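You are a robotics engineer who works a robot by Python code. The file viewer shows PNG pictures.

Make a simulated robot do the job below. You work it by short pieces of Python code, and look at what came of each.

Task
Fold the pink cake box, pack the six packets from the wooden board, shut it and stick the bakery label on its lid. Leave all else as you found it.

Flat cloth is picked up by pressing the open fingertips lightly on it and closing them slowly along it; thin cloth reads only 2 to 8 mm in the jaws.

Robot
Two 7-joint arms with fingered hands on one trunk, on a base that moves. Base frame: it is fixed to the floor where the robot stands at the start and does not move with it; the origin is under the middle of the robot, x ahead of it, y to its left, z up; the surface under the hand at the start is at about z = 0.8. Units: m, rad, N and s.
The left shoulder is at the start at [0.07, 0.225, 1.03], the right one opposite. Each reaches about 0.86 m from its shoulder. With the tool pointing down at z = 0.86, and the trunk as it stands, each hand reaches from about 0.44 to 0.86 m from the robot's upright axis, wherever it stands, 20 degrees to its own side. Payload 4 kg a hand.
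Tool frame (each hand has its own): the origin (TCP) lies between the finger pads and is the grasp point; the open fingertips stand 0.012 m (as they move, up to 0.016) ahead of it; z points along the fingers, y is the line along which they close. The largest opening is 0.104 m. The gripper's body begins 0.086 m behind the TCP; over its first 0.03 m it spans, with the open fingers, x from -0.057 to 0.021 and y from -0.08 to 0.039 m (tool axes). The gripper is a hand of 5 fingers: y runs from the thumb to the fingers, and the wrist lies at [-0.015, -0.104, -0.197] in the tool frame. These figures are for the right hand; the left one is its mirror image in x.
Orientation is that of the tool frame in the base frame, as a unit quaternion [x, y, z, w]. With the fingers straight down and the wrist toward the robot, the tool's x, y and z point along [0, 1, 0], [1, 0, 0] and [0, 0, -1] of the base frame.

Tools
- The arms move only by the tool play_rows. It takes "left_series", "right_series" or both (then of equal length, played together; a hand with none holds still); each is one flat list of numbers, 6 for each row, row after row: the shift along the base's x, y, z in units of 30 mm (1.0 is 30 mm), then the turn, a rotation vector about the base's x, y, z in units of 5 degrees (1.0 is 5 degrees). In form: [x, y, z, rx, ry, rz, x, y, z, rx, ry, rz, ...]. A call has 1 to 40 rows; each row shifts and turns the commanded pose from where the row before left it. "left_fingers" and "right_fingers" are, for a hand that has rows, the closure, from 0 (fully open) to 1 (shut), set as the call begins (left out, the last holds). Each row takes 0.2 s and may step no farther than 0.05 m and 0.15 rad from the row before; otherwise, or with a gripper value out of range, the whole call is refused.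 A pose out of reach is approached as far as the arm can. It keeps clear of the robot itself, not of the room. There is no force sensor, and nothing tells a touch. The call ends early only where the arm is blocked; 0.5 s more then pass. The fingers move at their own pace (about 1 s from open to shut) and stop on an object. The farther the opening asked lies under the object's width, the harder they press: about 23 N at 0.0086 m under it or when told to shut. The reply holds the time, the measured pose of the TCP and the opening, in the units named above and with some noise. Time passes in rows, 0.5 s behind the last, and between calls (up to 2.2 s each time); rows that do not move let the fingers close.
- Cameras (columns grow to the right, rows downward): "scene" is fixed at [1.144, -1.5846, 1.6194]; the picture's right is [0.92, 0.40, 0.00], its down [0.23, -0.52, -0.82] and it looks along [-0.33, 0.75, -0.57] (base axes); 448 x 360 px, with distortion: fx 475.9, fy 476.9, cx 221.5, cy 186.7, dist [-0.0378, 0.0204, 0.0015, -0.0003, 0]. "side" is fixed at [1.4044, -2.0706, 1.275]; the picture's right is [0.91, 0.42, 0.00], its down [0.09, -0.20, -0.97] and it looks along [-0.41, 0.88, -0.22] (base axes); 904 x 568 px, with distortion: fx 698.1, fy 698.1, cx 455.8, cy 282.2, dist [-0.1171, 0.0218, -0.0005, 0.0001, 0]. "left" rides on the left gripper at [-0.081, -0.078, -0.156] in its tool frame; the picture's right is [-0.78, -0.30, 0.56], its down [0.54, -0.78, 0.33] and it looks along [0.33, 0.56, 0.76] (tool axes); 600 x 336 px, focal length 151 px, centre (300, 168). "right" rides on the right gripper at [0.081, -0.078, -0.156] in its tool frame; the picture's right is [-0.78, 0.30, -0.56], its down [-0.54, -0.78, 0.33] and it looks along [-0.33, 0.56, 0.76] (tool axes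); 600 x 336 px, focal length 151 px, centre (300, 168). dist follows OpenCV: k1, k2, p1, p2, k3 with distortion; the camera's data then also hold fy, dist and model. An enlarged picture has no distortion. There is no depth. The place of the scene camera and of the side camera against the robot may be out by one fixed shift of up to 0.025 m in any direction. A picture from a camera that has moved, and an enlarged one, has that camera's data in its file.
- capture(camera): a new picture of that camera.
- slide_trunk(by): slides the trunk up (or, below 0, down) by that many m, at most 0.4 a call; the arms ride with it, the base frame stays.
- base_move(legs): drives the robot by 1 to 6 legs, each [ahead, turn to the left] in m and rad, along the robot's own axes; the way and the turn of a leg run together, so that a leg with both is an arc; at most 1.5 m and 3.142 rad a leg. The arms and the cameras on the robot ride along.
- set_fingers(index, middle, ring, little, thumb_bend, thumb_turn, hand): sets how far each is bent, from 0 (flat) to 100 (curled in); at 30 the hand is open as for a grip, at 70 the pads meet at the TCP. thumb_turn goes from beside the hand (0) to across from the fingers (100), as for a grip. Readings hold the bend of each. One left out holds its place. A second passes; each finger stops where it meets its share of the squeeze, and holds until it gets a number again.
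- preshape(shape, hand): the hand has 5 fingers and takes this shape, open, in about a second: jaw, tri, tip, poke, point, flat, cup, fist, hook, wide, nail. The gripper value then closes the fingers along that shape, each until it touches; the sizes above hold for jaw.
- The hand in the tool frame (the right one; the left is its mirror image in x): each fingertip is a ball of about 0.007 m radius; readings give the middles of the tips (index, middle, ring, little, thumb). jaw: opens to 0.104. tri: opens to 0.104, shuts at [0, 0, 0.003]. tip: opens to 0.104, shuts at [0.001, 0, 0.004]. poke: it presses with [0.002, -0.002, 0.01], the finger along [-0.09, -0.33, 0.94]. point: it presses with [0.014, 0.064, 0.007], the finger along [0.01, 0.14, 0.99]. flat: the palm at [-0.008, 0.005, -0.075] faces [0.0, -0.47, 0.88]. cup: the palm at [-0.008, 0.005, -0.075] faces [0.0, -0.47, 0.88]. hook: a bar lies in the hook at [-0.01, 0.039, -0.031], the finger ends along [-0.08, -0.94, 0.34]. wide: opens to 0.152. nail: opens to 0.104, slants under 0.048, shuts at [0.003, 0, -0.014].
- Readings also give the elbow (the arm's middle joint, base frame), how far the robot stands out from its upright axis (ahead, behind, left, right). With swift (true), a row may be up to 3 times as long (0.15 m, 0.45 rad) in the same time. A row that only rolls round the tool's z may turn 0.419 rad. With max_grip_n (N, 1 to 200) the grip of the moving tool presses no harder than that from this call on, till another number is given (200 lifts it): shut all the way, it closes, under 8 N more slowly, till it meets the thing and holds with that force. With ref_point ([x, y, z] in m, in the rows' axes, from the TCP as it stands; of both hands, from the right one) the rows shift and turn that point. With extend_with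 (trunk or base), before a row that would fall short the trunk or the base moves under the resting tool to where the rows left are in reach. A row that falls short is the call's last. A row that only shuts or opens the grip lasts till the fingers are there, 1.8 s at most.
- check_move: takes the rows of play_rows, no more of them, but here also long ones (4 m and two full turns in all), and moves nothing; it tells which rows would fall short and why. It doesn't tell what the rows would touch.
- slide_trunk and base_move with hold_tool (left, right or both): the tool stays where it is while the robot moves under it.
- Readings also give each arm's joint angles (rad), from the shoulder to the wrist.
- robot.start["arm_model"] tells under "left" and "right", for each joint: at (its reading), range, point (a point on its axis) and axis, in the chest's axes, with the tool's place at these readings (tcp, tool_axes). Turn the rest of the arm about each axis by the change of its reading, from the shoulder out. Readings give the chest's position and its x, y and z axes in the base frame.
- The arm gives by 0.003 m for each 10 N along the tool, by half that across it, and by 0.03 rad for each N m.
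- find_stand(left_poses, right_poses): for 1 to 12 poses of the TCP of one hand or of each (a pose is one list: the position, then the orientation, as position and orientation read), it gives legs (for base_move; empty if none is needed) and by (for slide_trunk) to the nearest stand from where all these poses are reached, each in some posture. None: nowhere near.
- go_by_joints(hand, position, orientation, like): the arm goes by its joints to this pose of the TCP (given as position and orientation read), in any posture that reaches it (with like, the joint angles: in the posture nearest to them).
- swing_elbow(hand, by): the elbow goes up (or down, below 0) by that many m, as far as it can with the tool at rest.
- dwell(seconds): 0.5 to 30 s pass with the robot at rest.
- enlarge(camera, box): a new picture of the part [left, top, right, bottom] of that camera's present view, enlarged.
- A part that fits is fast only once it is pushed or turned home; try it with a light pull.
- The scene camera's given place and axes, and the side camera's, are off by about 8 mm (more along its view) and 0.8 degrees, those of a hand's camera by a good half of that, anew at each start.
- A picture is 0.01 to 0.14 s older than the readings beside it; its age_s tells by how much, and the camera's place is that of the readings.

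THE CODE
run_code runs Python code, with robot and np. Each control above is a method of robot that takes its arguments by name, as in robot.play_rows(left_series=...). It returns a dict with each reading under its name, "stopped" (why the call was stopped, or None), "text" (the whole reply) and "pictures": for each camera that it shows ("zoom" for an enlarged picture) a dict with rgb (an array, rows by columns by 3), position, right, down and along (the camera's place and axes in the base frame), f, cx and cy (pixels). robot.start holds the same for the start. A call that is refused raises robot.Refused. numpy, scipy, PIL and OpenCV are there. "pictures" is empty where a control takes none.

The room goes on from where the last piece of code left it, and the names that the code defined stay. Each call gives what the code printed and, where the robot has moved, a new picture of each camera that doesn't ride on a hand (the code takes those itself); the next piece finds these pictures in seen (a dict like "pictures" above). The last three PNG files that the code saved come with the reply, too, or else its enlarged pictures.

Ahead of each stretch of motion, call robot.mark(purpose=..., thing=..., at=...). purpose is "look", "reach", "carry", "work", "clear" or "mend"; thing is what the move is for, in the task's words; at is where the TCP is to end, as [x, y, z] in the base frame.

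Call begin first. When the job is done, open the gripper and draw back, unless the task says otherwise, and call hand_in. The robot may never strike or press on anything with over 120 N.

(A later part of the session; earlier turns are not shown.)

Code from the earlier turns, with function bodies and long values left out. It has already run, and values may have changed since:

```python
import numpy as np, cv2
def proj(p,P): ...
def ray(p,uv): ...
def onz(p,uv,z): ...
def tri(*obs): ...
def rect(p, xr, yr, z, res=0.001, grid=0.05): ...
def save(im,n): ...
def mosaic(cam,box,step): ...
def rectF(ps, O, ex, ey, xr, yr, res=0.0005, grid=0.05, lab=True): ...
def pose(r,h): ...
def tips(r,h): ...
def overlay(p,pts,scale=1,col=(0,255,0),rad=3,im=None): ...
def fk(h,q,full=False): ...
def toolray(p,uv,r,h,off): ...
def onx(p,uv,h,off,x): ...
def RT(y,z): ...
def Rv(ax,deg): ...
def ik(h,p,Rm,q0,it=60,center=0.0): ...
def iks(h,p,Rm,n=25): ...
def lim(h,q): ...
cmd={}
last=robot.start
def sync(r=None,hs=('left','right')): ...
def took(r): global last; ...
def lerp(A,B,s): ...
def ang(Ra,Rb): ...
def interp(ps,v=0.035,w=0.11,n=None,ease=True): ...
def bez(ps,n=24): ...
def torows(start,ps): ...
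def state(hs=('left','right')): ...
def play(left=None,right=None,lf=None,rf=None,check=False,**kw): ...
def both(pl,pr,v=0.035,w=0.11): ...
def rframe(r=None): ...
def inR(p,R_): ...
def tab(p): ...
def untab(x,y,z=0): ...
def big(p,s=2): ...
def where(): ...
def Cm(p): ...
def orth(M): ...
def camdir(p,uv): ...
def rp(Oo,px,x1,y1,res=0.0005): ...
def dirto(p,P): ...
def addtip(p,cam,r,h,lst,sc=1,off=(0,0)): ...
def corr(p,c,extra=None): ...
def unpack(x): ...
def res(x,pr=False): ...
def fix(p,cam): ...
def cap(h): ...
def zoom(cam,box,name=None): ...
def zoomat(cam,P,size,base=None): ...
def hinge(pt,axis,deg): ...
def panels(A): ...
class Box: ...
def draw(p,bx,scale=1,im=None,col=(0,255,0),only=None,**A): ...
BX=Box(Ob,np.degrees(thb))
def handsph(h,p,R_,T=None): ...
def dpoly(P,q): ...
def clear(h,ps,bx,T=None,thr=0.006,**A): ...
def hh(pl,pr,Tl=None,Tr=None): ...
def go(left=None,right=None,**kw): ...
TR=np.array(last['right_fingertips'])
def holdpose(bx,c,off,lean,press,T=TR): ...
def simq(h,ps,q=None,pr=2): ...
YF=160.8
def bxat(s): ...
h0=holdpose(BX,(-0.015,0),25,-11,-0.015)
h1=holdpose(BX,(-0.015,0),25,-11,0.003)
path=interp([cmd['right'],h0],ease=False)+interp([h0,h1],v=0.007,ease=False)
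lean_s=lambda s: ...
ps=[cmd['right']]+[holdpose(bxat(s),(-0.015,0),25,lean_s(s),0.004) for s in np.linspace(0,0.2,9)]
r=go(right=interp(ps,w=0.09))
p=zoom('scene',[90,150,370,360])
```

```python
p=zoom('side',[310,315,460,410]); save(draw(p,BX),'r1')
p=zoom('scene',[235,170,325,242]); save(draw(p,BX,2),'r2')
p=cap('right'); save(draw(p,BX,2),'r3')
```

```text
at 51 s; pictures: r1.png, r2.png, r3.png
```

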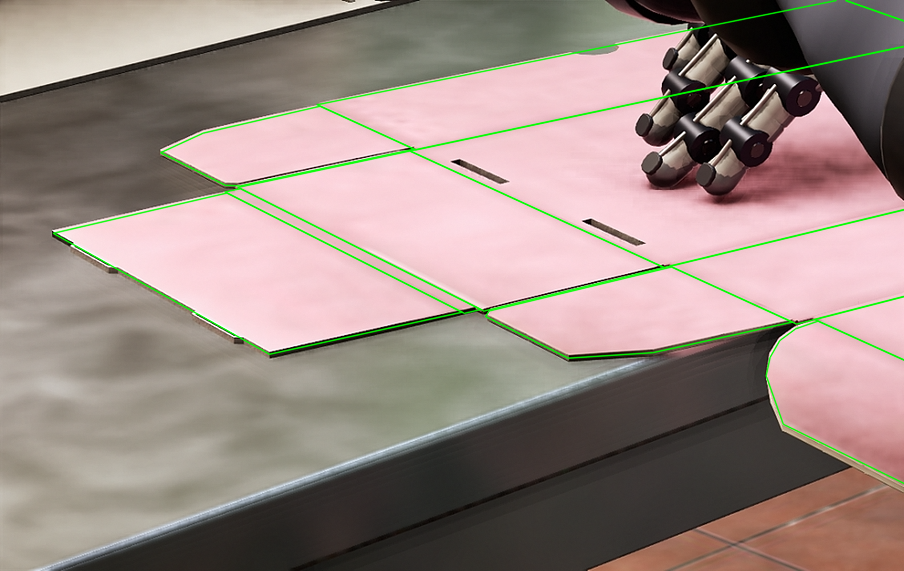

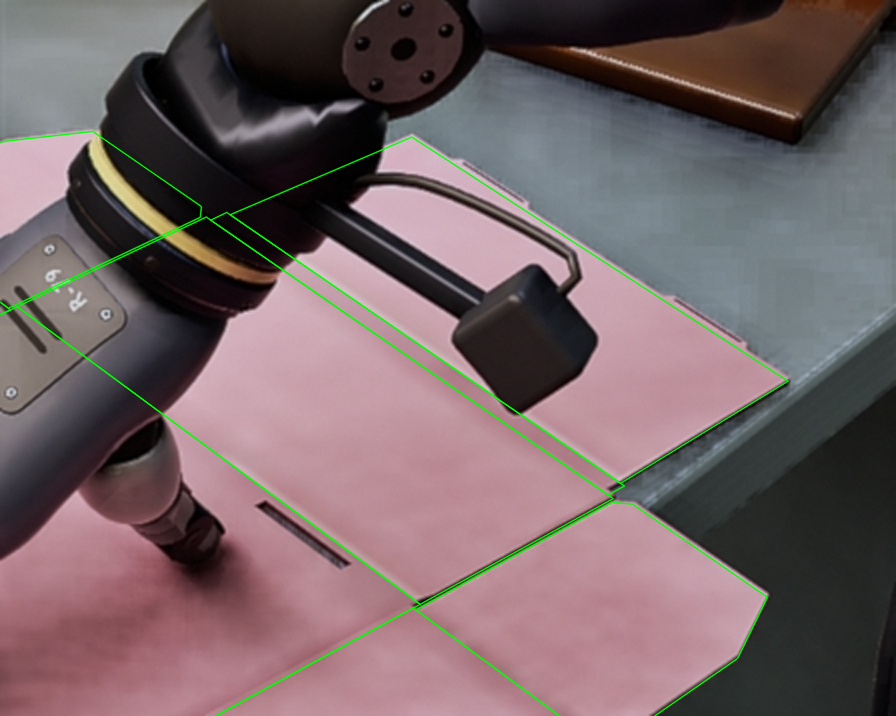

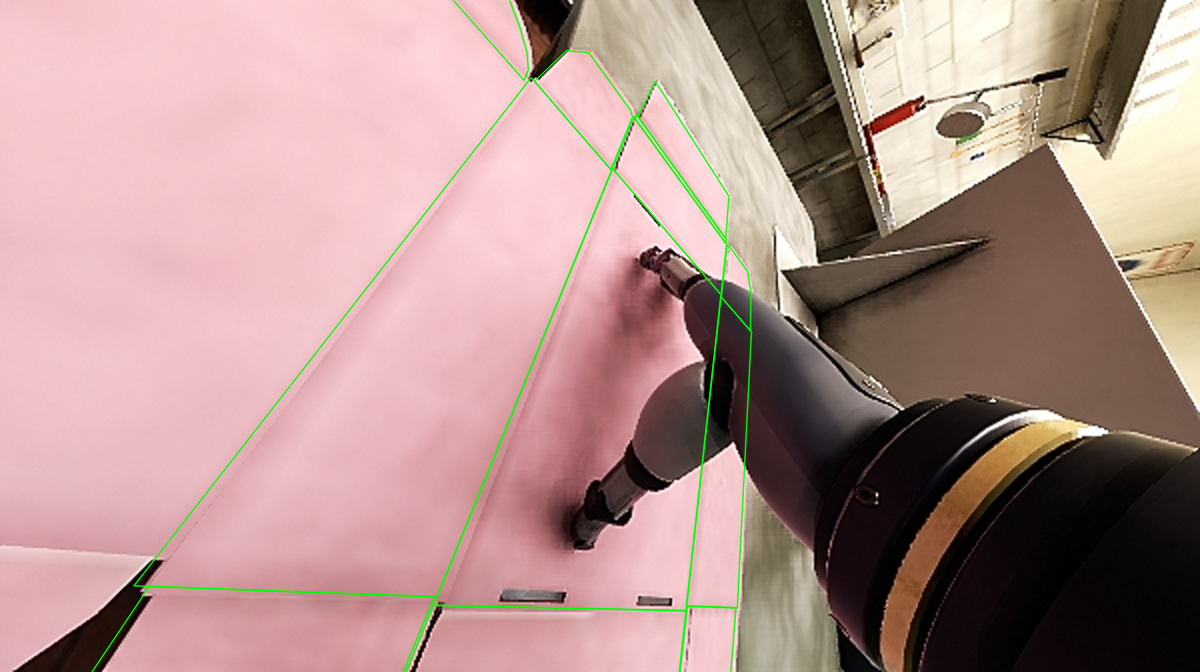

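```python
TOPEN=np.array([[0.006,0.059,0.003],[-0.011,0.059,0.004],[-0.028,0.06,0],[-0.043,0.057,-0.019],[0,-0.06,0.002]])
TSHUT=np.array([[0.006,0.007,0.004],[-0.011,0.007,0.004],[-0.027,0.008,0],[-0.042,0.01,-0.012],[0,-0.008,0.003]])
def handsph(h,p,R_,T=None,_f=handsph):
    if T is None: T=np.array(last[h+'_fingertips'],float)*([1,1,1] if h=='right' else [-1,1,1])
    m=np.array([1,1,1.]) if h=='right' else np.array([-1,1,1.])
    P,r,lab=_f('right',np.zeros(3),np.eye(3),T); return p+(P*m)@R_.T,r,lab
def mir(h,v): return np.array(v,float)*([1,1,1] if h=='right' else [-1,1,1])
def at(h,P,R_,tp): return (np.array(P,float)-R_@mir(h,tp),R_)
def Rw(az,tilt=0,lean=0):
    # fingers down, wrist at azimuth az of the robot (0 ahead, 90 left, 180 near, 270 right); tilt lowers the wrist
    y=Rv([0,0,1],YF+az+180)@[1,0,0]
    return RT(y,[0,0,-1])@Rv([1,0,0],-tilt)@Rv([0,1,0],lean)
print(Rw(180,20)@[0,0,1], Rv([0,0,1],YF)@[1,0,0])
PIV=np.array([0.05,-0.015,0]); pivW=BX.W(PIV); print(tab(pivW))
Rp=Rw(268,0)
def rpress(P,R_,press): return at('right',P+[0,0,0.0008+0.007-press],R_,[-0.002,0.002,0.004])
up=(cmd['right'][0]+[0,0,0.025],cmd['right'][1]); rh=rpress(pivW,Rp,-0.018)
pr=[cmd['right'],up,rh]
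Rl=BX.R@RT([-1,0,0],[0,1,0.17])
def lidpt(bx,r,a,v,off): a=np.radians(a); return bx.W([0.085+r*np.cos(a)+off*np.sin(a),v,r*np.sin(a)-off*np.cos(a)])
l_in=at('left',lidpt(BX,0.14,0,-0.09,0.018),Rl,TOPEN[0]); l_out=at('left',lidpt(BX,0.14,0,-0.215,0.03),Rl,TOPEN[0])
l_mid=(l_out[0]+BX.R@[0.01,-0.03,0.16],lerp(cmd['left'],l_out,0.8)[1])
pl=bez([cmd['left'],l_mid,(l_out[0]+BX.R@[0.01,-0.02,0.02],Rl),l_out])+[l_in]
A_,B_=both(pl,pr)
for a_,b_ in zip(A_,B_): print(clear('left',a_,BX,TOPEN,0.015),hh(a_,b_,TOPEN,TR)[0])
play(A_,B_,check=True); simq('left',A_,pr=4)
for a in (0,5,20,40): print(a,clear('left',at('left',lidpt(BX,0.14,a,-0.09,0.008),Rl,TOPEN[0]),BX,TOPEN,B=a),clear('right',rpress(pivW,Rp,0),BX,TSHUT,B=a))
```

```text
[-0.323  0.112 -0.94 ] [-0.944  0.329  0.   ]
[ 0.991 -0.413]
{} 184
{} 195
{} 208
{} 217
{} 213
{} 209
{} 207
{} 207
{} 207
{} 208
{} 207
{} 196
{} 177
{'W2:f0tip': 14} 162
{'L:f0': 13, 'L:f0tip': 11, 'W2:f0': 12, 'W2:f0tip': 12} 155
{'L:f0': 11, 'L:f0tip': 10, 'W2:f0': 12} 154
16 rows: every row is in reach
left fingertips at the last pose, as now bent (base frame): [[0.921, -0.863, 0.784], [0.922, -0.859, 0.767], [0.92, -0.86, 0.75], [0.915, -0.876, 0.732], [1.024, -0.918, 0.778]]
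right fingertips at the last pose, as now bent (base frame): [[0.78, -0.811, 0.855], [0.752, -0.811, 0.849], [0.739, -0.797, 0.854], [0.728, -0.769, 0.867], [0.822, -0.645, 0.836]]
0 [-0.32  0.24  0.07  2.15  0.04 -0.25  1.78] 0.0 0.36 elb [-0.013  0.304  0.91 ] wr [0.292 0.286 0.969] 0.341
4 [-0.63  1.03 -0.16  1.98  0.85  0.53  1.53] 0.0 0.53 elb [-0.015  0.507  1.069] wr [0.227 0.391 0.912] 0.384
8 [-0.07  1.19 -1.03  1.5   0.56  1.16  1.85] 0.0 0.85 elb [0.07  0.525 1.08 ] wr [0.211 0.464 0.81 ] 0.495
12 [ 0.09  0.89 -1.18  1.15  0.32  1.28  1.94] 0.0 0.72 elb [0.097 0.47  1.   ] wr [0.226 0.422 0.721] 0.559
15 [ 0.07  0.84 -1.22  1.35  0.37  1.08  1.8 ] 0.0 0.93 elb [0.094 0.459 0.988] wr [0.217 0.339 0.729] 0.525
0 {'L:f0': 1, 'L:f0tip': 0, 'W2:f0': 2} {'base:thtip': 1, 'base:f1tip': 0, 'base:f2tip': 4, 'base:f0tip': 0, 'table:f0tip': 2}
5 {'L:f0': 1, 'L:f0tip': 0, 'W2:f0': 2} {'base:thtip': 1, 'base:f1tip': 0, 'base:f2tip': 4, 'base:f0tip': 0, 'table:f0tip': 2}
20 {'L:f0': 2, 'L:f0tip': 0, 'W2:f0': 4} {'base:thtip': 1, 'base:f1tip': 0, 'base:f2tip': 4, 'base:f0tip': 0, 'table:f0tip': 2}
40 {'L:f0': 3, 'L:f0tip': 0, 'W2:f0': 6} {'base:thtip': 1, 'base:f1tip': 0, 'base:f2tip': 4, 'base:f0tip': 0, 'table:f0tip': 2}
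at 51 s; pictures: scene, side
```

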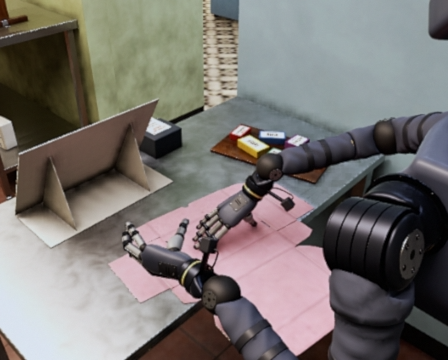

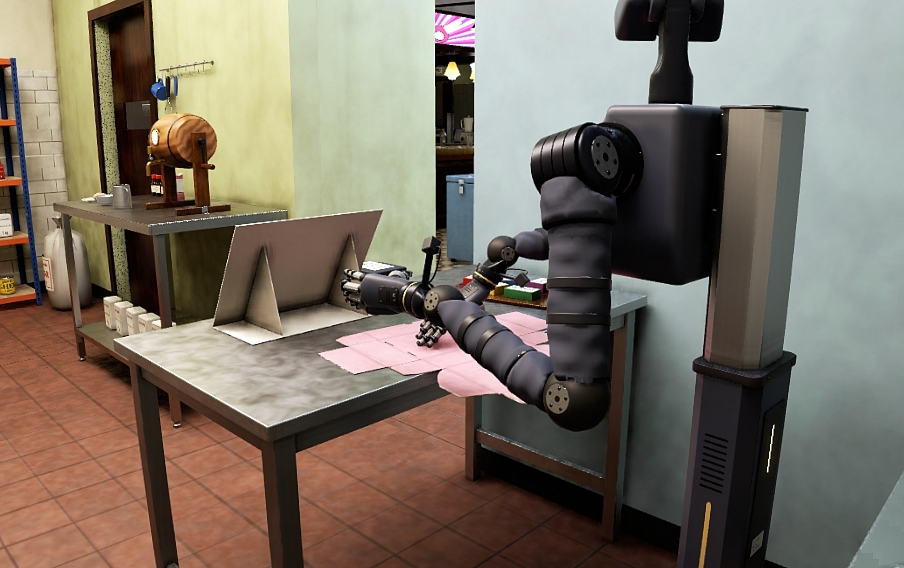

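```python
import io,contextlib
robot.mark(purpose='reach',thing='lid of the pink cake box',at=list(l_in[0]))
up=(cmd['right'][0]+[0,0,0.035],cmd['right'][1])
B_=interp([cmd['right'],up],n=2,ease=False)+interp([up,rh],n=8)
r=go(A_,B_,rf=1.0); print(np.array(r['right_fingertips']),BX.loc(tips(r,'right')),BX.loc(tips(r,'left')))
def avgsync(hs,n=1):
    # refine the commanded pose from the readings in free air
    for h in hs:
        p,R_=pose(last,h); cmd[h]=lerp(cmd[h],(p,R_),n)
```

```text
16 rows: every row is in reach
left fingertips at the last pose, as now bent (base frame): [[0.921, -0.863, 0.784], [0.922, -0.859, 0.767], [0.92, -0.86, 0.75], [0.915, -0.876, 0.732], [1.024, -0.918, 0.778]]
right fingertips at the last pose, as now bent (base frame): [[0.78, -0.811, 0.856], [0.752, -0.811, 0.85], [0.738, -0.797, 0.855], [0.727, -0.769, 0.867], [0.821, -0.645, 0.836]]
left pos [ 0.973 -0.893  0.78 ] err mm [1.4 0.2 2.7] rot [ 0.1 -0.2  0.1] w 0.1038 q [-0.3   0.61 -0.49  1.37 -0.31  1.06  2.24] elb [ 1.145 -1.252  0.951]
right pos [ 0.805 -0.717  0.831] err mm [ 2.3 -2.5 -0.7] rot [-0.2 -0.2 -0.4] w 0.0048 q [ 1.04  0.35 -1.37  1.36  1.5  -0.96 -0.73] elb [ 1.089 -0.454  1.067]
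[[ 0.006  0.003  0.004]
 [-0.011  0.006  0.004]
 [-0.027  0.004  0.   ]
 [-0.043  0.057 -0.019]
 [ 0.    -0.017  0.003]] [[ 0.062 -0.016  0.025]
 [ 0.045 -0.021  0.025]
 [ 0.029 -0.021  0.029]
 [ 0.018 -0.075  0.048]
 [ 0.053  0.003  0.026]] [[ 0.227 -0.09  -0.015]
 [ 0.227 -0.085 -0.032]
 [ 0.225 -0.087 -0.05 ]
 [ 0.229 -0.104 -0.068]
 [ 0.344 -0.089 -0.022]]
at 55 s; pictures: scene, side
```

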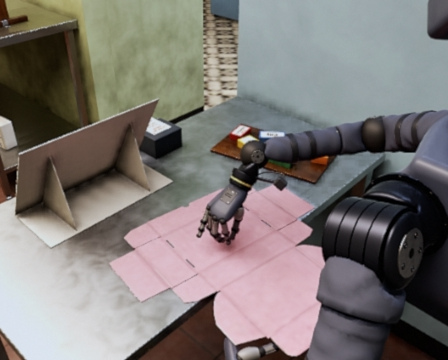

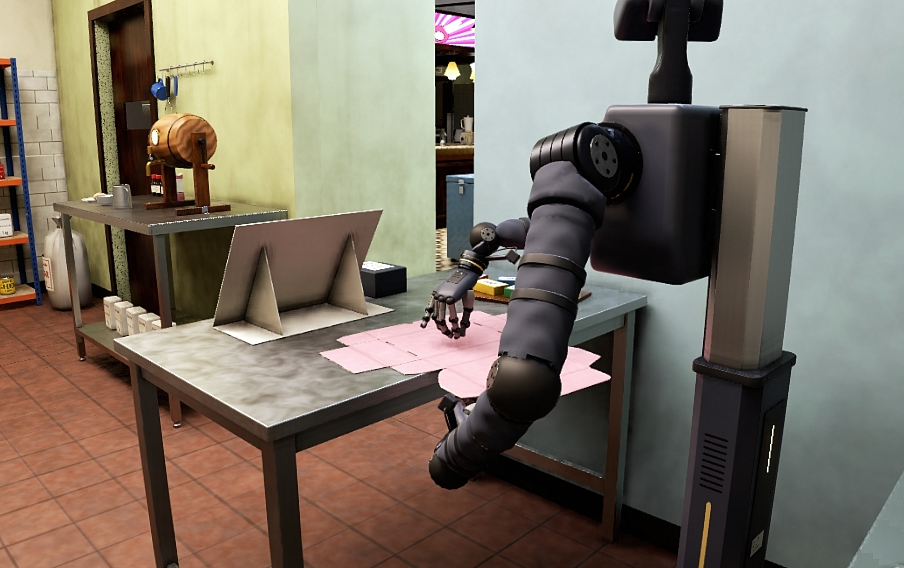

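```python
cmd['right']=(cmd['right'][0]+[0.0017,-0.003,-0.0004],cmd['right'][1]); cmd['left']=(cmd['left'][0]+[0.001,0,0.002],cmd['left'][1])
robot.mark(purpose='work',thing='back wall and lid of the pink cake box',at=list(at('left',lidpt(BX,0.14,45,-0.09,0.008),Rl,TOPEN[0])[0]))
B_=interp([cmd['right'],rpress(pivW,Rp,0.003)],n=3,ease=False)
A_=[cmd['left']]*3+interp([cmd['left']]+[at('left',lidpt(BX,0.14,a,-0.09,0.008),Rl,TOPEN[0]) for a in range(0,46,5)],v=0.018)
r=go(A_,B_); print(np.array(r['right_fingertips']),BX.loc(tips(r,'right')),BX.loc(tips(r,'left')))
p=zoom('scene',[90,110,370,335]); save(draw(p,BX,2.5,B=45),'r1')
```

```text
11 rows: every row is in reach
left fingertips at the last pose, as now bent (base frame): [[0.889, -0.847, 0.893], [0.889, -0.843, 0.877], [0.888, -0.844, 0.859], [0.883, -0.859, 0.841], [0.992, -0.901, 0.887]]
right fingertips at the last pose, as now bent (base frame): [[0.807, -0.72, 0.806], [0.79, -0.716, 0.806], [0.776, -0.71, 0.81], [0.742, -0.752, 0.829], [0.809, -0.699, 0.807]]
left pos [ 0.939 -0.875  0.888] err mm [-0.7  1.4 -0.7] rot [-0.1 -0.3  0.1] w 0.1038 q [-0.35  0.79 -0.42  1.78 -0.25  0.78  2.39] elb [ 1.127 -1.297  0.989]
right pos [ 0.802 -0.715  0.814] err mm [-0.1 -0.3  3.9] rot [-0.3  0.1 -0.5] w 0.0002 q [ 1.02  0.33 -1.36  1.31  1.51 -0.95 -0.78] elb [ 1.092 -0.458  1.056]
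[[ 0.006  0.003  0.004]
 [-0.01   0.001  0.003]
 [-0.027  0.003  0.   ]
 [-0.043  0.056 -0.018]
 [-0.001 -0.002  0.   ]] [[ 0.058 -0.016  0.009]
 [ 0.042 -0.015  0.009]
 [ 0.025 -0.019  0.013]
 [ 0.015 -0.073  0.031]
 [ 0.051 -0.011  0.013]] [[ 0.189 -0.09   0.092]
 [ 0.189 -0.085  0.076]
 [ 0.187 -0.087  0.058]
 [ 0.191 -0.104  0.04 ]
 [ 0.306 -0.089  0.086]]
at 57 s; pictures: scene, side, r1.png
```

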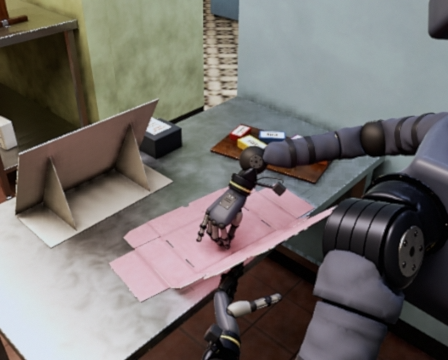

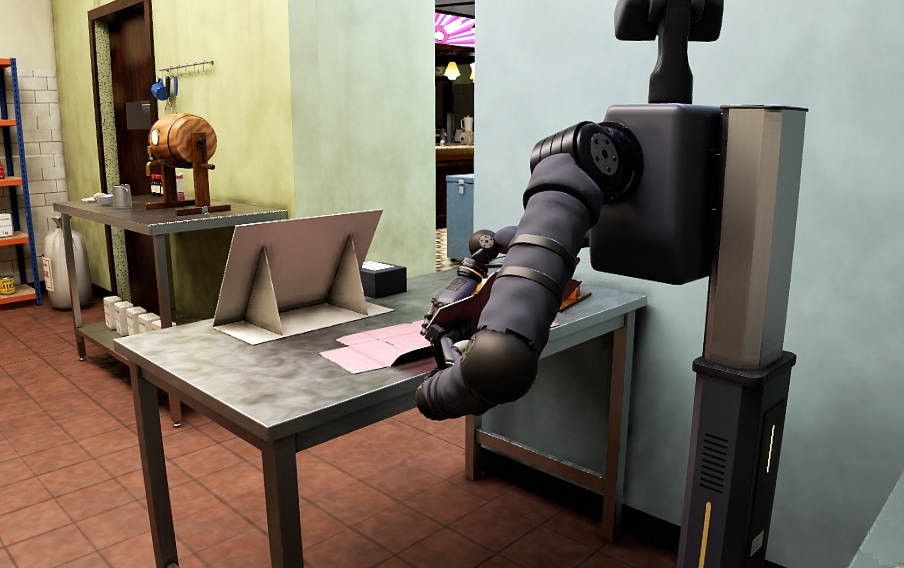

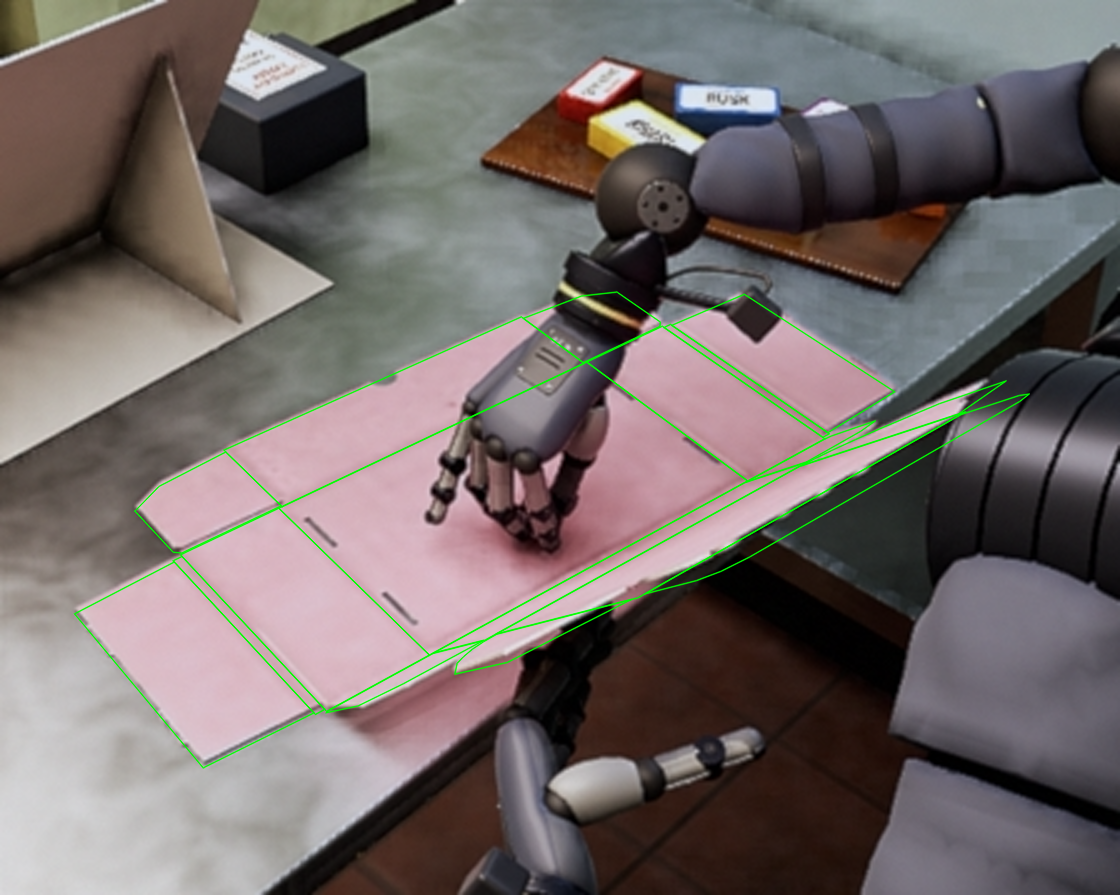

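```python
robot.mark(purpose='clear',thing='lid of the pink cake box',at=list(at('left',lidpt(BX,0.15,38,-0.235,0.008),Rl,TOPEN[0])[0]))
A_=interp([cmd['left'],at('left',lidpt(BX,0.14,36,-0.13,0.008),Rl,TOPEN[0]),at('left',lidpt(BX,0.15,38,-0.235,0.008),Rl,TOPEN[0])],v=0.03)
r=go(A_)
p=zoom('scene',[90,110,370,335]); save(draw(p,BX,2.5,B=35),'r1'); pS=p
p=cap('right'); save(draw(p,BX,2,B=35),'r2'); pR=p
p=cap('left'); save(draw(p,BX,2,B=35),'r3'); pL=p
```

```text
7 rows: every row is in reach
left fingertips at the last pose, as now bent (base frame): [[0.837, -0.984, 0.886], [0.838, -0.98, 0.869], [0.837, -0.98, 0.852], [0.832, -0.996, 0.834], [0.941, -1.038, 0.88]]
left pos [ 0.889 -1.014  0.879] err mm [ 0.9 -0.6 -1.7] rot [ 0.  -0.1  0.1] w 0.1021 q [-0.42  0.95 -0.25  1.49 -0.13  1.17  2.43] elb [ 1.108 -1.326  1.033]
at 59 s; pictures: scene, side, r1.png, r2.png, r3.png
```

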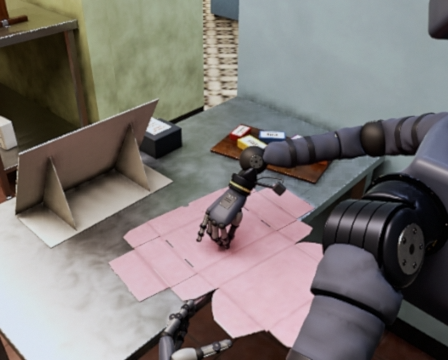

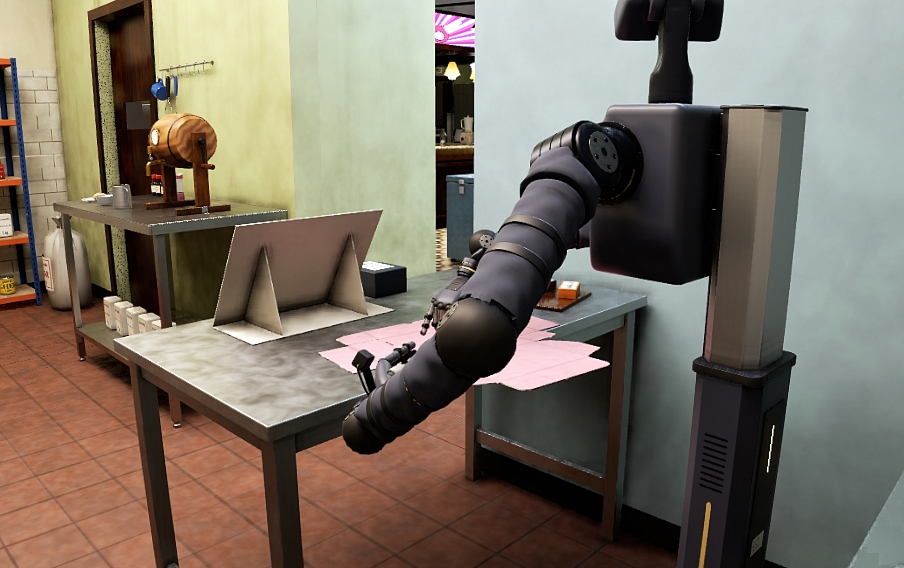

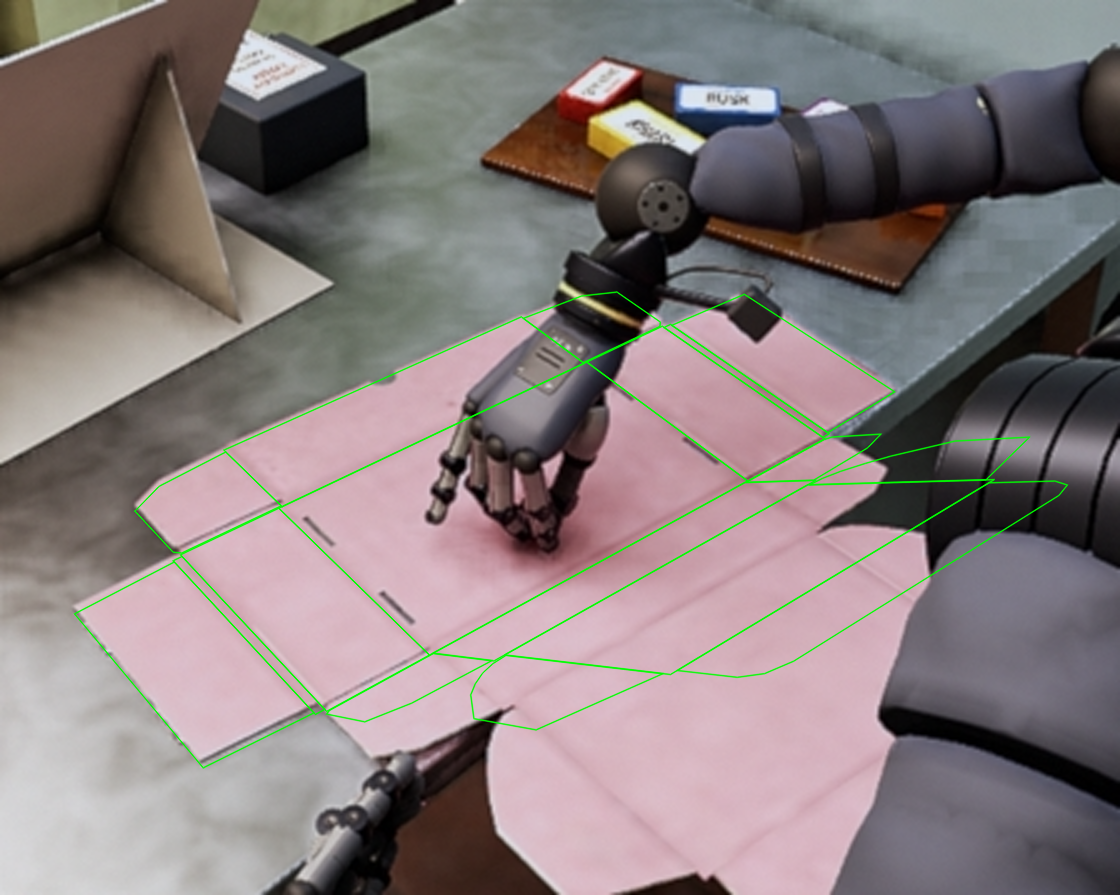

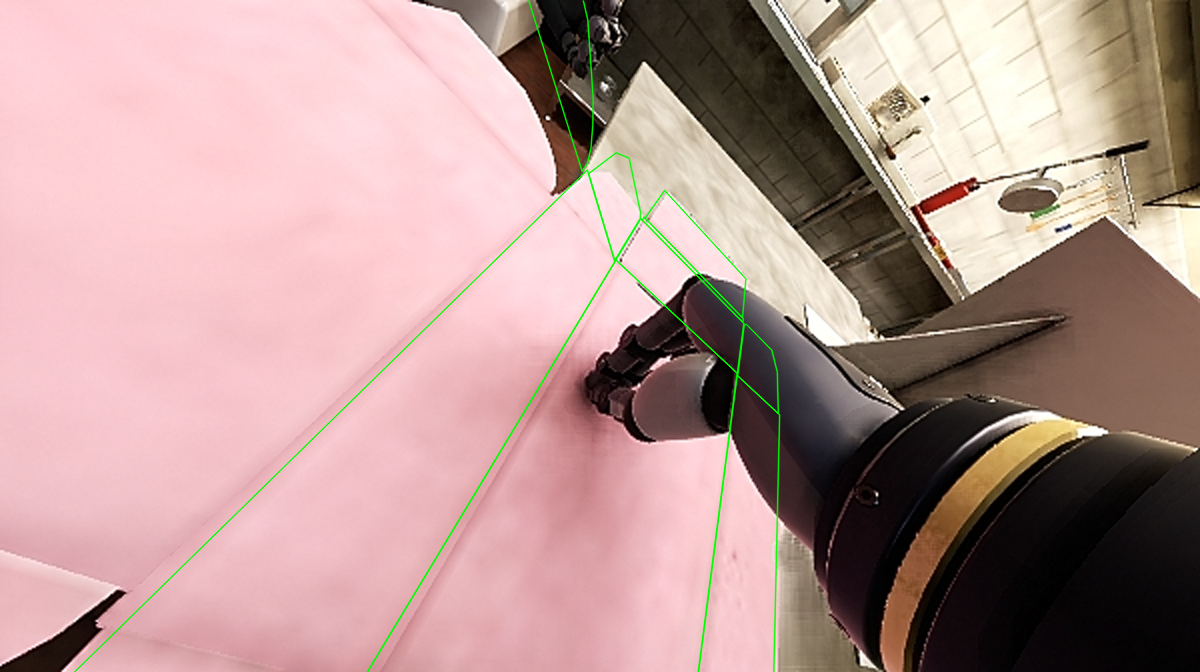

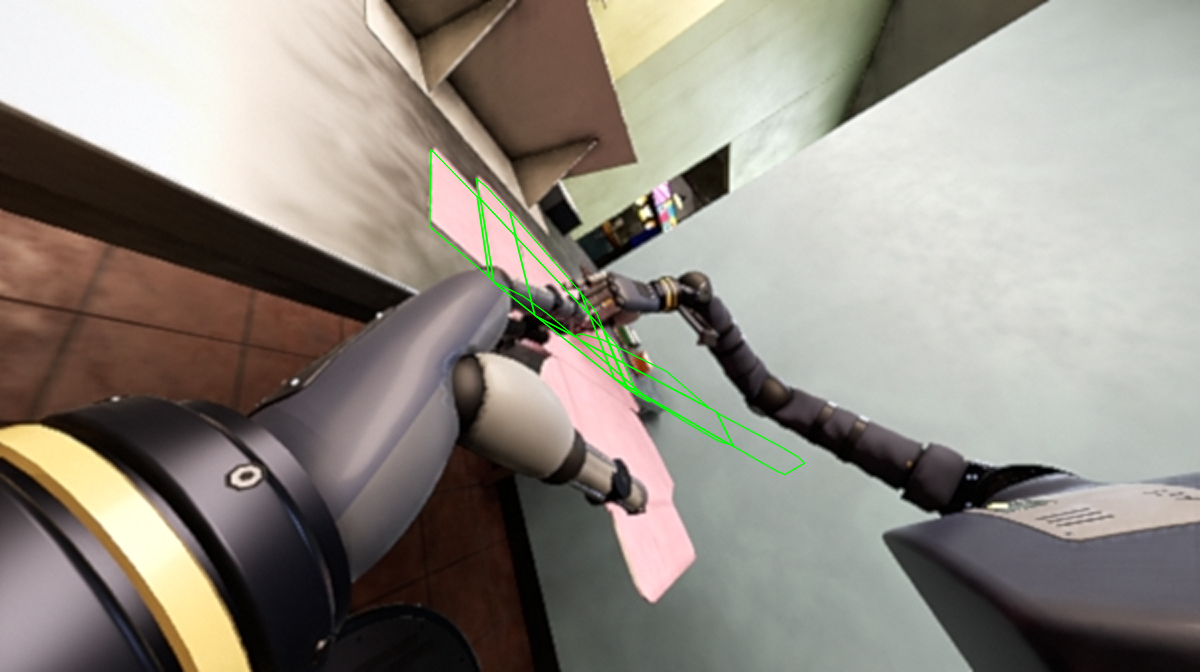

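```python
p1=zoom('side',[470,300,620,395]); save(draw(p1,BX),'r1')
p2=zoom('scene',[160,240,310,360]); save(draw(p2,BX,2.5),'r2')
p3=zoom('left',[200,130,500,300]); save(draw(p3,BX,2),'r3')
```

```text
at 59 s; pictures: r1.png, r2.png, r3.png
```

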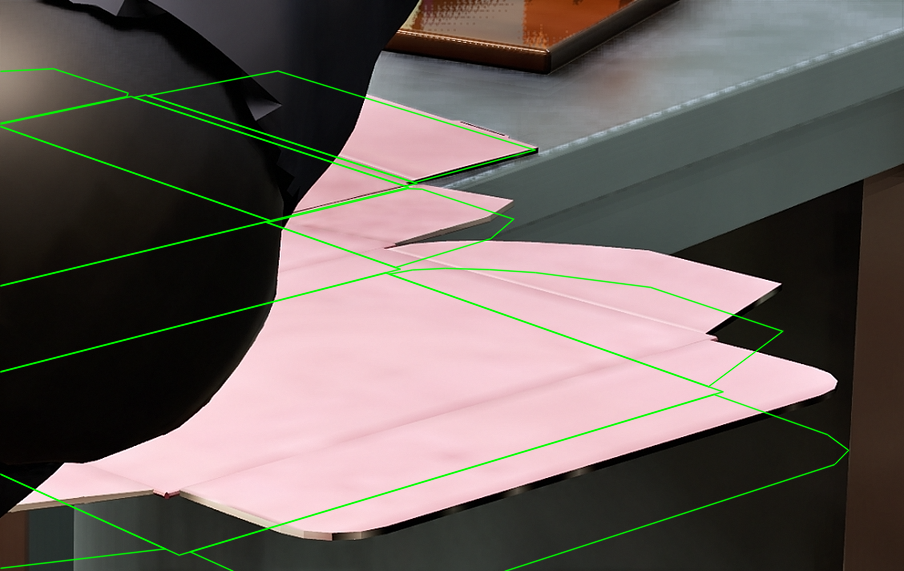

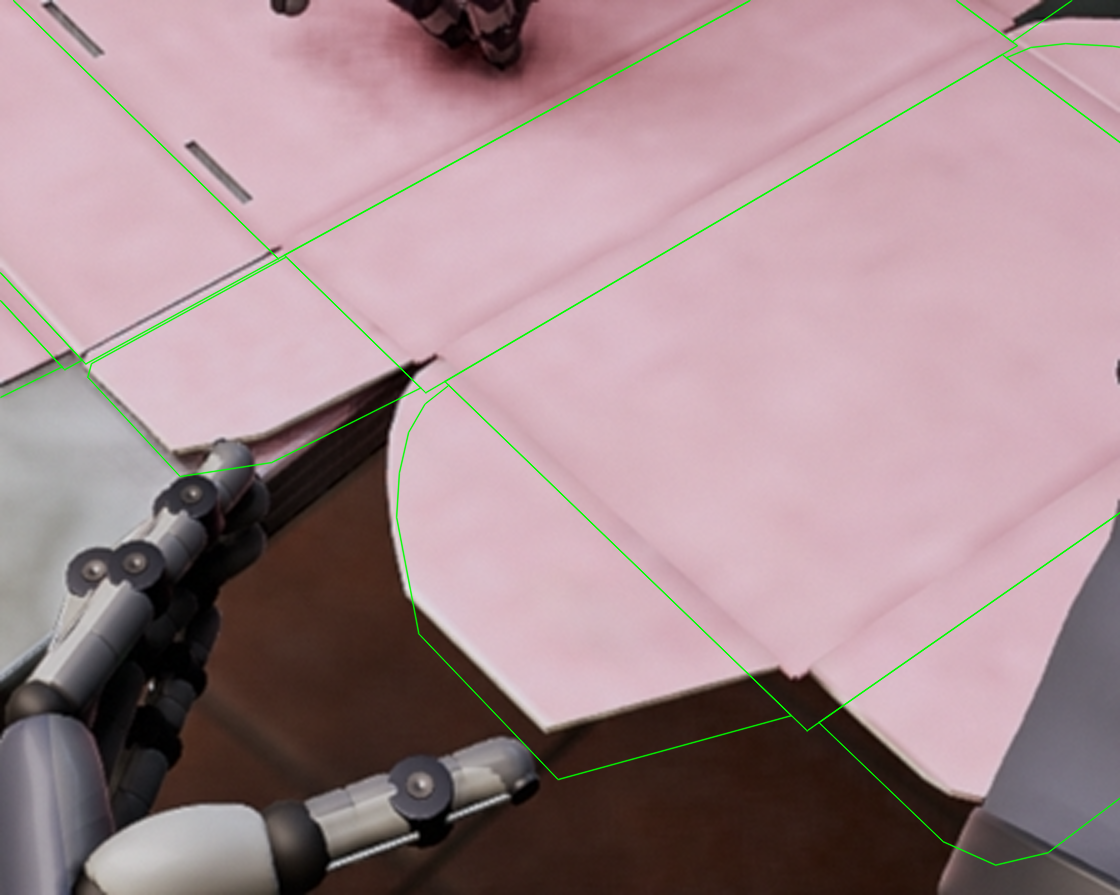

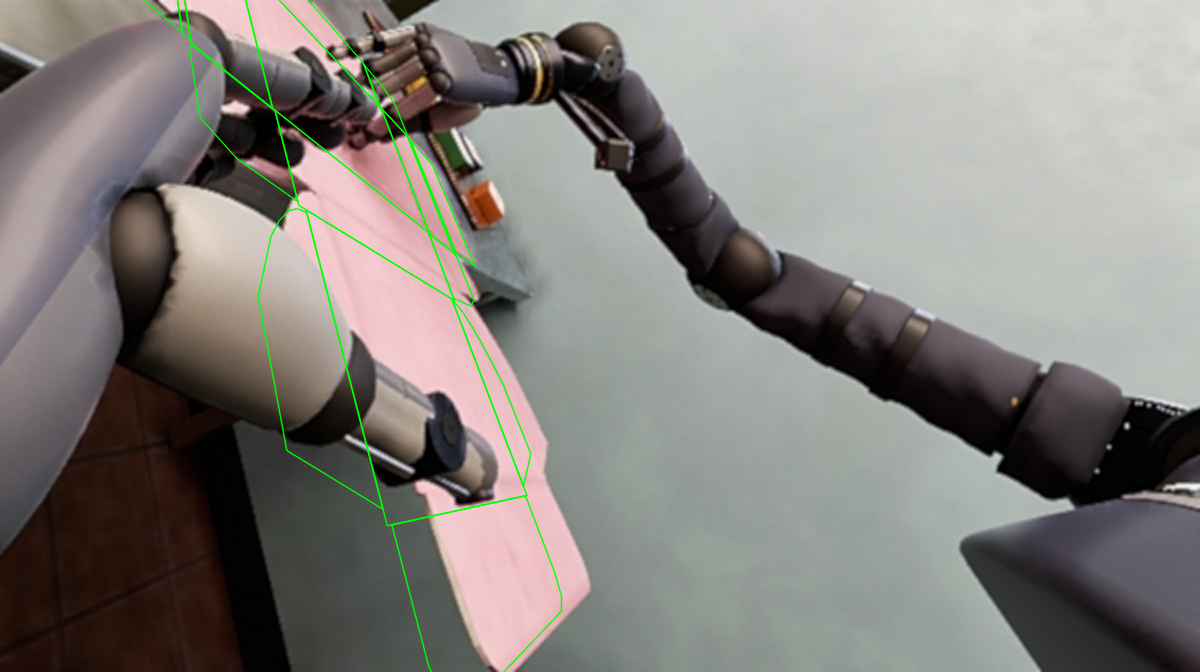

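```python
BX=Box(BX.W([-0.0015,0,0]),BX.yaw-0.15,dict(B=7,L=-3))
def turned(bx,piv,deg):
    P=bx.W(piv); b=Box(bx.o,bx.yaw+deg,bx.A); b.o=P-b.R@np.array(piv,float); return b
def armpts(h,q):
    o,Q=rframe(); pts=fk(h,q,True)[2]; pts=o+(pts+[0,0,last['chest position'][2]])@Q.T
    return np.array([pts[1]+(pts[3]-pts[1])*s for s in np.linspace(0.3,1,8)]+[pts[3]+(pts[5]-pts[3])*s for s in np.linspace(0,1,12)]),np.r_[np.full(8,0.055),np.linspace(0.052,0.04,12)]
def report(bxs,pl=None,pr=None,Tl=None,Tr=None,thr=0.008,step=1):
    n=max(len(pl or []),len(pr or [])); o,Q=rframe(); zc=last['chest position'][2]; q={h:np.array(last[h+'_joint angles']) for h in ('left','right')}; Ts={'left':Tl,'right':Tr}
    for i in range(n):
        bx=bxs[min(i,len(bxs)-1)] if isinstance(bxs,list) else bxs; S_={}; s=''
        for h,ps in (('left',pl),('right',pr)):
            p=ps[min(i,len(ps)-1)] if ps else cmd[h]
            if ps: q[h],e,_=ik(h,Q.T@(p[0]-o)-[0,0,zc],Q.T@p[1],q[h],center=0.03,it=20)
            if i%step and i!=n-1: continue
            a,ra=armpts(h,q[h]); b,rb,_=handsph(h,*p,Ts[h]); S_[h]=(np.r_[a,b],np.r_[ra,rb])
            c=clear(h,p,bx,Ts[h],thr)
            if not ps: c={k:v for k,v in c.items() if not k.startswith(('base','table'))}
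            for nme,pq in bx.polys().items():
                d=(dpoly(a,pq)-ra).min()
                if d<0.03: c[nme+':arm']=round(d*1000)
            s+=' %s%s %s'%(h[0],'(lim %.2f%s)'%(lim(h,q[h]),' ERR' if e>0.003 else '') if ps else '',' '.join('%s=%d'%kv for kv in c.items()))
        if S_:
            d=(np.linalg.norm(S_['left'][0][:,None]-S_['right'][0][None],axis=2)-S_['left'][1][:,None]-S_['right'][1][None]).min(); print(i,'LR',round(d*1000),s)
pivL=BX.loc(tips(last,'right')[:2].mean(0))*[1,1,0]; print(pivL)
TH=TOPEN[4]; tot=(-90-19.2)-BX.yaw; print(tot)
def sw(s,gap=0.008):
    b=turned(BX,pivL,tot*s); return at('left',b.W([0.272,0.188+gap,0.004]),Rw(95+40*s,20),TH)
s0=sw(0,0.022); 
mid=(BX.W([0.23,-0.05,0.2]),lerp(cmd['left'],s0,0.8)[1])
A1=interp(bez([cmd['left'],(cmd['left'][0]+[0,0,0.08],lerp(cmd['left'],s0,0.4)[1]),mid,(s0[0]+[0,0,0.12],s0[1]),s0]))
A2=interp([s0]+[sw(s) for s in np.linspace(0,1,15)],v=0.028)
bxs=[BX]*len(A1)+[turned(BX,pivL,tot*s) for s in np.clip(np.linspace(0,1,len(A2)),0,1)]
report(BX,A1,Tl=TOPEN,step=2); ss=np.linspace(0,1,8); report([turned(BX,pivL,tot*s) for s in ss],[sw(s) for s in ss],Tl=TOPEN)
r=play(A1+A2,check=True)
```

```text
[ 0.051 -0.015  0.   ]
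-81.25991949374216
0 LR 218  l(lim 0.63)  r 
2 LR 208  l(lim 0.78)  r 
4 LR 189  l(lim 0.82)  r 
6 LR 166  l(lim 0.68)  r 
8 LR 144  l(lim 0.54)  r 
10 LR 118  l(lim 0.39)  r 
12 LR 59  l(lim 0.27)  r 
14 LR 25  l(lim 0.02 ERR)  r 
16 LR 42  l(lim 0.03)  r 
18 LR 56  l(lim 0.11)  r 
20 LR 65  l(lim 0.24)  r 
22 LR 87  l(lim 0.23)  r 
0 LR 84  l(lim 0.07) W1:thtip=-2 W1:th=2 r 
1 LR 119  l(lim 0.12) W1:thtip=-2 W1:th=2 r 
2 LR 130  l(lim 0.09) W1:thtip=-1 W1:th=3 r 
3 LR 138  l(lim 0.15) W1:thtip=-1 W1:th=3 r 
4 LR 146  l(lim 0.11) W1:thtip=-1 W1:th=3 r 
5 LR 161  l(lim 0.11) W1:thtip=-1 W1:th=3 r 
6 LR 152  l(lim 0.17) W1:thtip=-1 W1:th=3 r 
7 LR 148  l(lim 0.26) W1:thtip=-1 W1:th=4 r 
41 rows: every row is in reach
left fingertips at the last pose, as now bent (base frame): [[0.882, -0.889, 0.844], [0.867, -0.896, 0.843], [0.851, -0.904, 0.847], [0.842, -0.919, 0.864], [0.925, -0.992, 0.804]]
at 59 s; pictures: scene, side
```

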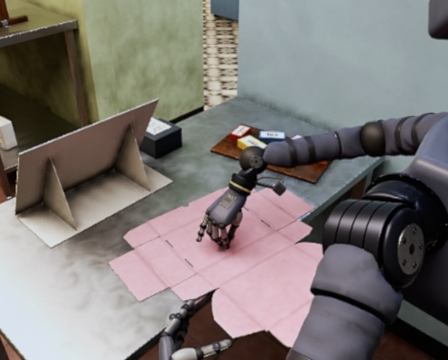

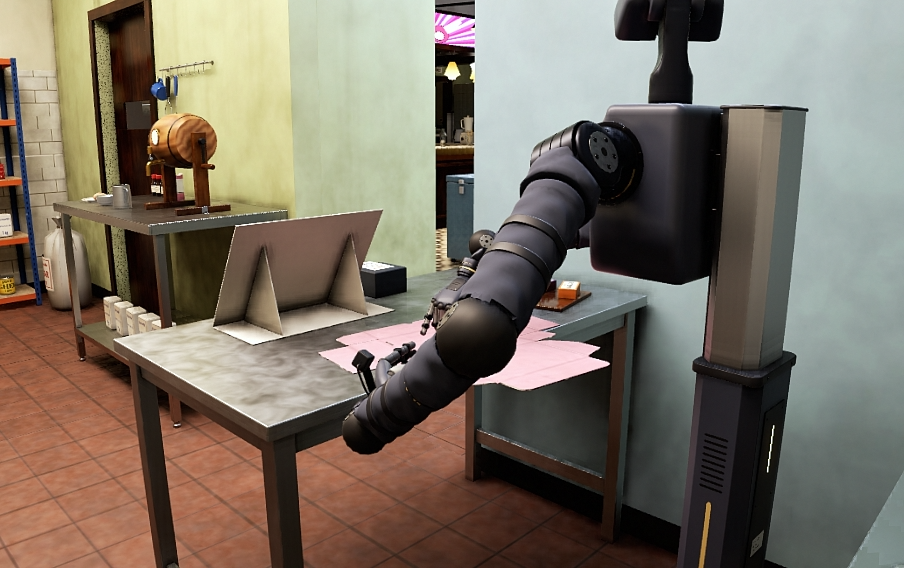

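```python
mid=(BX.W([0.26,-0.05,0.11]),lerp(cmd['left'],s0,0.8)[1])
A1=interp(bez([cmd['left'],(cmd['left'][0]+[0,0,0.06],lerp(cmd['left'],s0,0.4)[1]),mid,(s0[0]+BX.R@[0,0.02,0.11],s0[1]),s0]))
report(BX,A1,Tl=TOPEN,step=2,thr=0.02); simq('left',A1+A2,pr=4)
r=play(A1,check=True)
```

```text
0 LR 218  l(lim 0.63)  r B:f0tip=19
2 LR 209  l(lim 0.78)  r B:f0tip=19
4 LR 191  l(lim 0.87)  r B:f0tip=19
6 LR 167  l(lim 0.75)  r B:f0tip=19
8 LR 142  l(lim 0.61)  r B:f0tip=19
10 LR 119  l(lim 0.47)  r B:f0tip=19
12 LR 78  l(lim 0.34)  r B:f0tip=19
14 LR 43  l(lim 0.08)  r B:f0tip=19
16 LR 43  l(lim 0.03)  r B:f0tip=19
18 LR 65  l(lim 0.10)  r B:f0tip=19
20 LR 68  l(lim 0.22)  r B:f0tip=19
22 LR 87  l(lim 0.24) W1:thtip=12 W1:th=13 r B:f0tip=19
0 [-0.27  1.11 -0.54  1.5   0.1   1.17  2.22] 0.0 0.78 elb [0.045 0.516 1.066] wr [0.255 0.482 0.84 ] 0.496
4 [ 0.14  1.31 -1.    1.64  0.16  1.11  1.85] 0.0 0.87 elb [0.094 0.54  1.124] wr [0.295 0.471 0.896] 0.465
8 [ 0.31  1.33 -1.07  1.9  -0.08  0.82  1.72] 0.0 0.61 elb [0.109 0.542 1.133] wr [0.319 0.4   0.953] 0.405
12 [ 0.76  1.16 -1.46  2.17 -0.63  0.34  1.97] 0.0 0.34 elb [0.176 0.519 1.113] wr [0.321 0.267 1.005] 0.334
16 [ 1.27  0.64 -1.98  2.22  0.08 -0.28  1.26] 0.0 0.3 elb [0.332 0.406 1.132] wr [0.305 0.113 1.032] 0.322
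20 [ 0.82  0.22 -1.58  1.96  0.5  -0.71  0.42] 0.0 0.56 elb [0.308 0.277 0.998] wr [ 0.284 -0.032  1.018] 0.391
24 [ 0.45  0.24 -1.36  1.95  0.44 -0.79  0.07] 0.0 0.56 elb [0.214 0.286 0.93 ] wr [ 0.261 -0.017  0.978] 0.393
28 [ 0.12  0.53 -1.19  2.25  0.22 -0.8   0.11] 0.0 0.26 elb [0.113 0.376 0.93 ] wr [0.201 0.082 0.978] 0.311
32 [-0.07  0.88 -1.03  2.4   0.1  -0.59  0.29] 0.0 0.12 elb [0.065 0.469 0.998] wr [0.18  0.181 0.978] 0.271
36 [-0.18  1.19 -0.84  2.37 -0.08 -0.35  0.7 ] 0.0 0.14 elb [0.059 0.527 1.086] wr [0.195 0.269 0.978] 0.277
40 [-0.23  1.34 -0.67  2.25 -0.24 -0.21  1.08] 0.0 0.26 elb [0.065 0.543 1.131] wr [0.233 0.331 0.978] 0.312
23 rows: every row is in reach
left fingertips at the last pose, as now bent (base frame): [[1.132, -0.512, 0.844], [1.116, -0.508, 0.843], [1.099, -0.504, 0.847], [1.082, -0.51, 0.864], [1.099, -0.619, 0.804]]
at 59 s; pictures: scene, side
```

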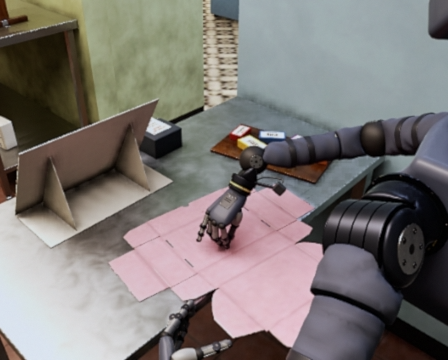

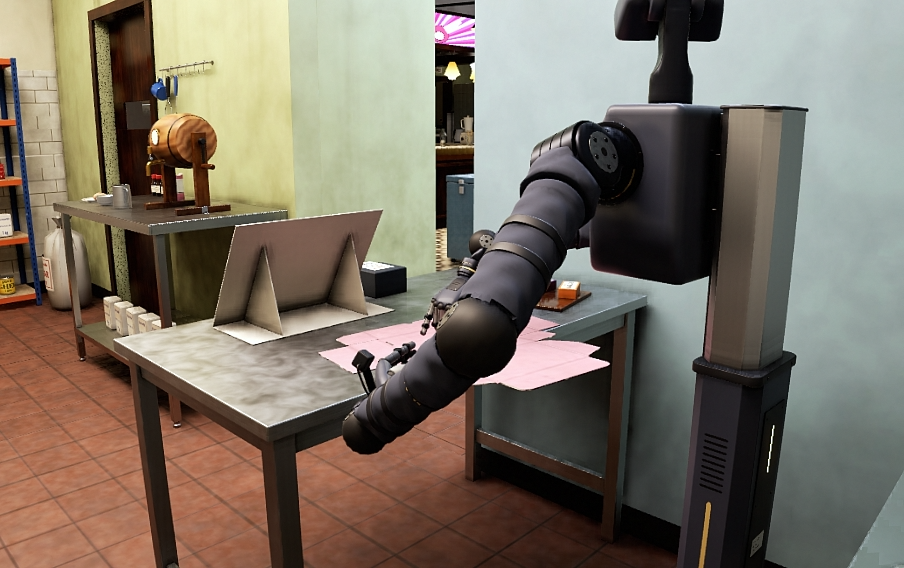

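```python
robot.mark(purpose='reach',thing='lid of the pink cake box',at=list(s0[0]))
B_=[(cmd['right'][0]+[0,0,0.002],cmd['right'][1])]
r=go(A1,B_)
if r and not r['stopped']:
    robot.mark(purpose='work',thing='pink cake box',at=list(sw(1)[0]))
    r=go(interp([s0]+[sw(s) for s in np.linspace(0,1/3,6)],v=0.025))
    b=turned(BX,pivL,tot/3); print(b.loc(tips(r,'left')),b.loc(tips(r,'right')),np.array(r['left_fingertips'][4]))
    p=zoom('scene',[70,135,350,360]); save(draw(p,b,2.5),'r1')
```

```text
23 rows: every row is in reach
left fingertips at the last pose, as now bent (base frame): [[1.132, -0.512, 0.844], [1.116, -0.508, 0.843], [1.099, -0.504, 0.847], [1.082, -0.51, 0.864], [1.099, -0.619, 0.804]]
right fingertips at the last pose, as now bent (base frame): [[0.806, -0.719, 0.808], [0.793, -0.712, 0.809], [0.776, -0.709, 0.812], [0.742, -0.751, 0.831], [0.803, -0.713, 0.811]]
left pos [ 1.114 -0.565  0.827] err mm [ 0.4  1.6 -0.9] rot [ 0.2 -0.1  0.1] w 0.1021 q [ 0.2   0.02 -1.07  1.82 -2.61  0.94  2.76] elb [ 1.087 -1.022  0.9  ]
right pos [ 0.803 -0.716  0.813] err mm [ 0.5 -1.7  1. ] rot [-0.4 -0.  -0.5] w 0.0002 q [ 1.02  0.33 -1.36  1.31  1.51 -0.95 -0.78] elb [ 1.092 -0.458  1.056]
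8 rows: every row is in reach
left fingertips at the last pose, as now bent (base frame): [[1.106, -0.663, 0.844], [1.089, -0.662, 0.843], [1.072, -0.662, 0.847], [1.056, -0.672, 0.864], [1.098, -0.774, 0.804]]
left pos [ 1.099 -0.72   0.827] err mm [-0.9 -0.4 -0.8] rot [ 0.3 -0.1 -0.1] w 0.0946 q [-0.33  0.28 -0.74  2.27 -2.71  0.94  2.62] elb [ 1.205 -1.164  0.91 ]
[[0.185 0.266 0.043]
 [0.175 0.252 0.042]
 [0.164 0.238 0.047]
 [0.164 0.219 0.064]
 [0.271 0.195 0.004]] [[ 0.059 -0.014  0.008]
 [ 0.045 -0.019  0.009]
 [ 0.032 -0.031  0.012]
 [ 0.048 -0.083  0.03 ]
 [ 0.051 -0.011  0.012]] [-0.    -0.059  0.001]
at 66 s; pictures: scene, side, r1.png
```

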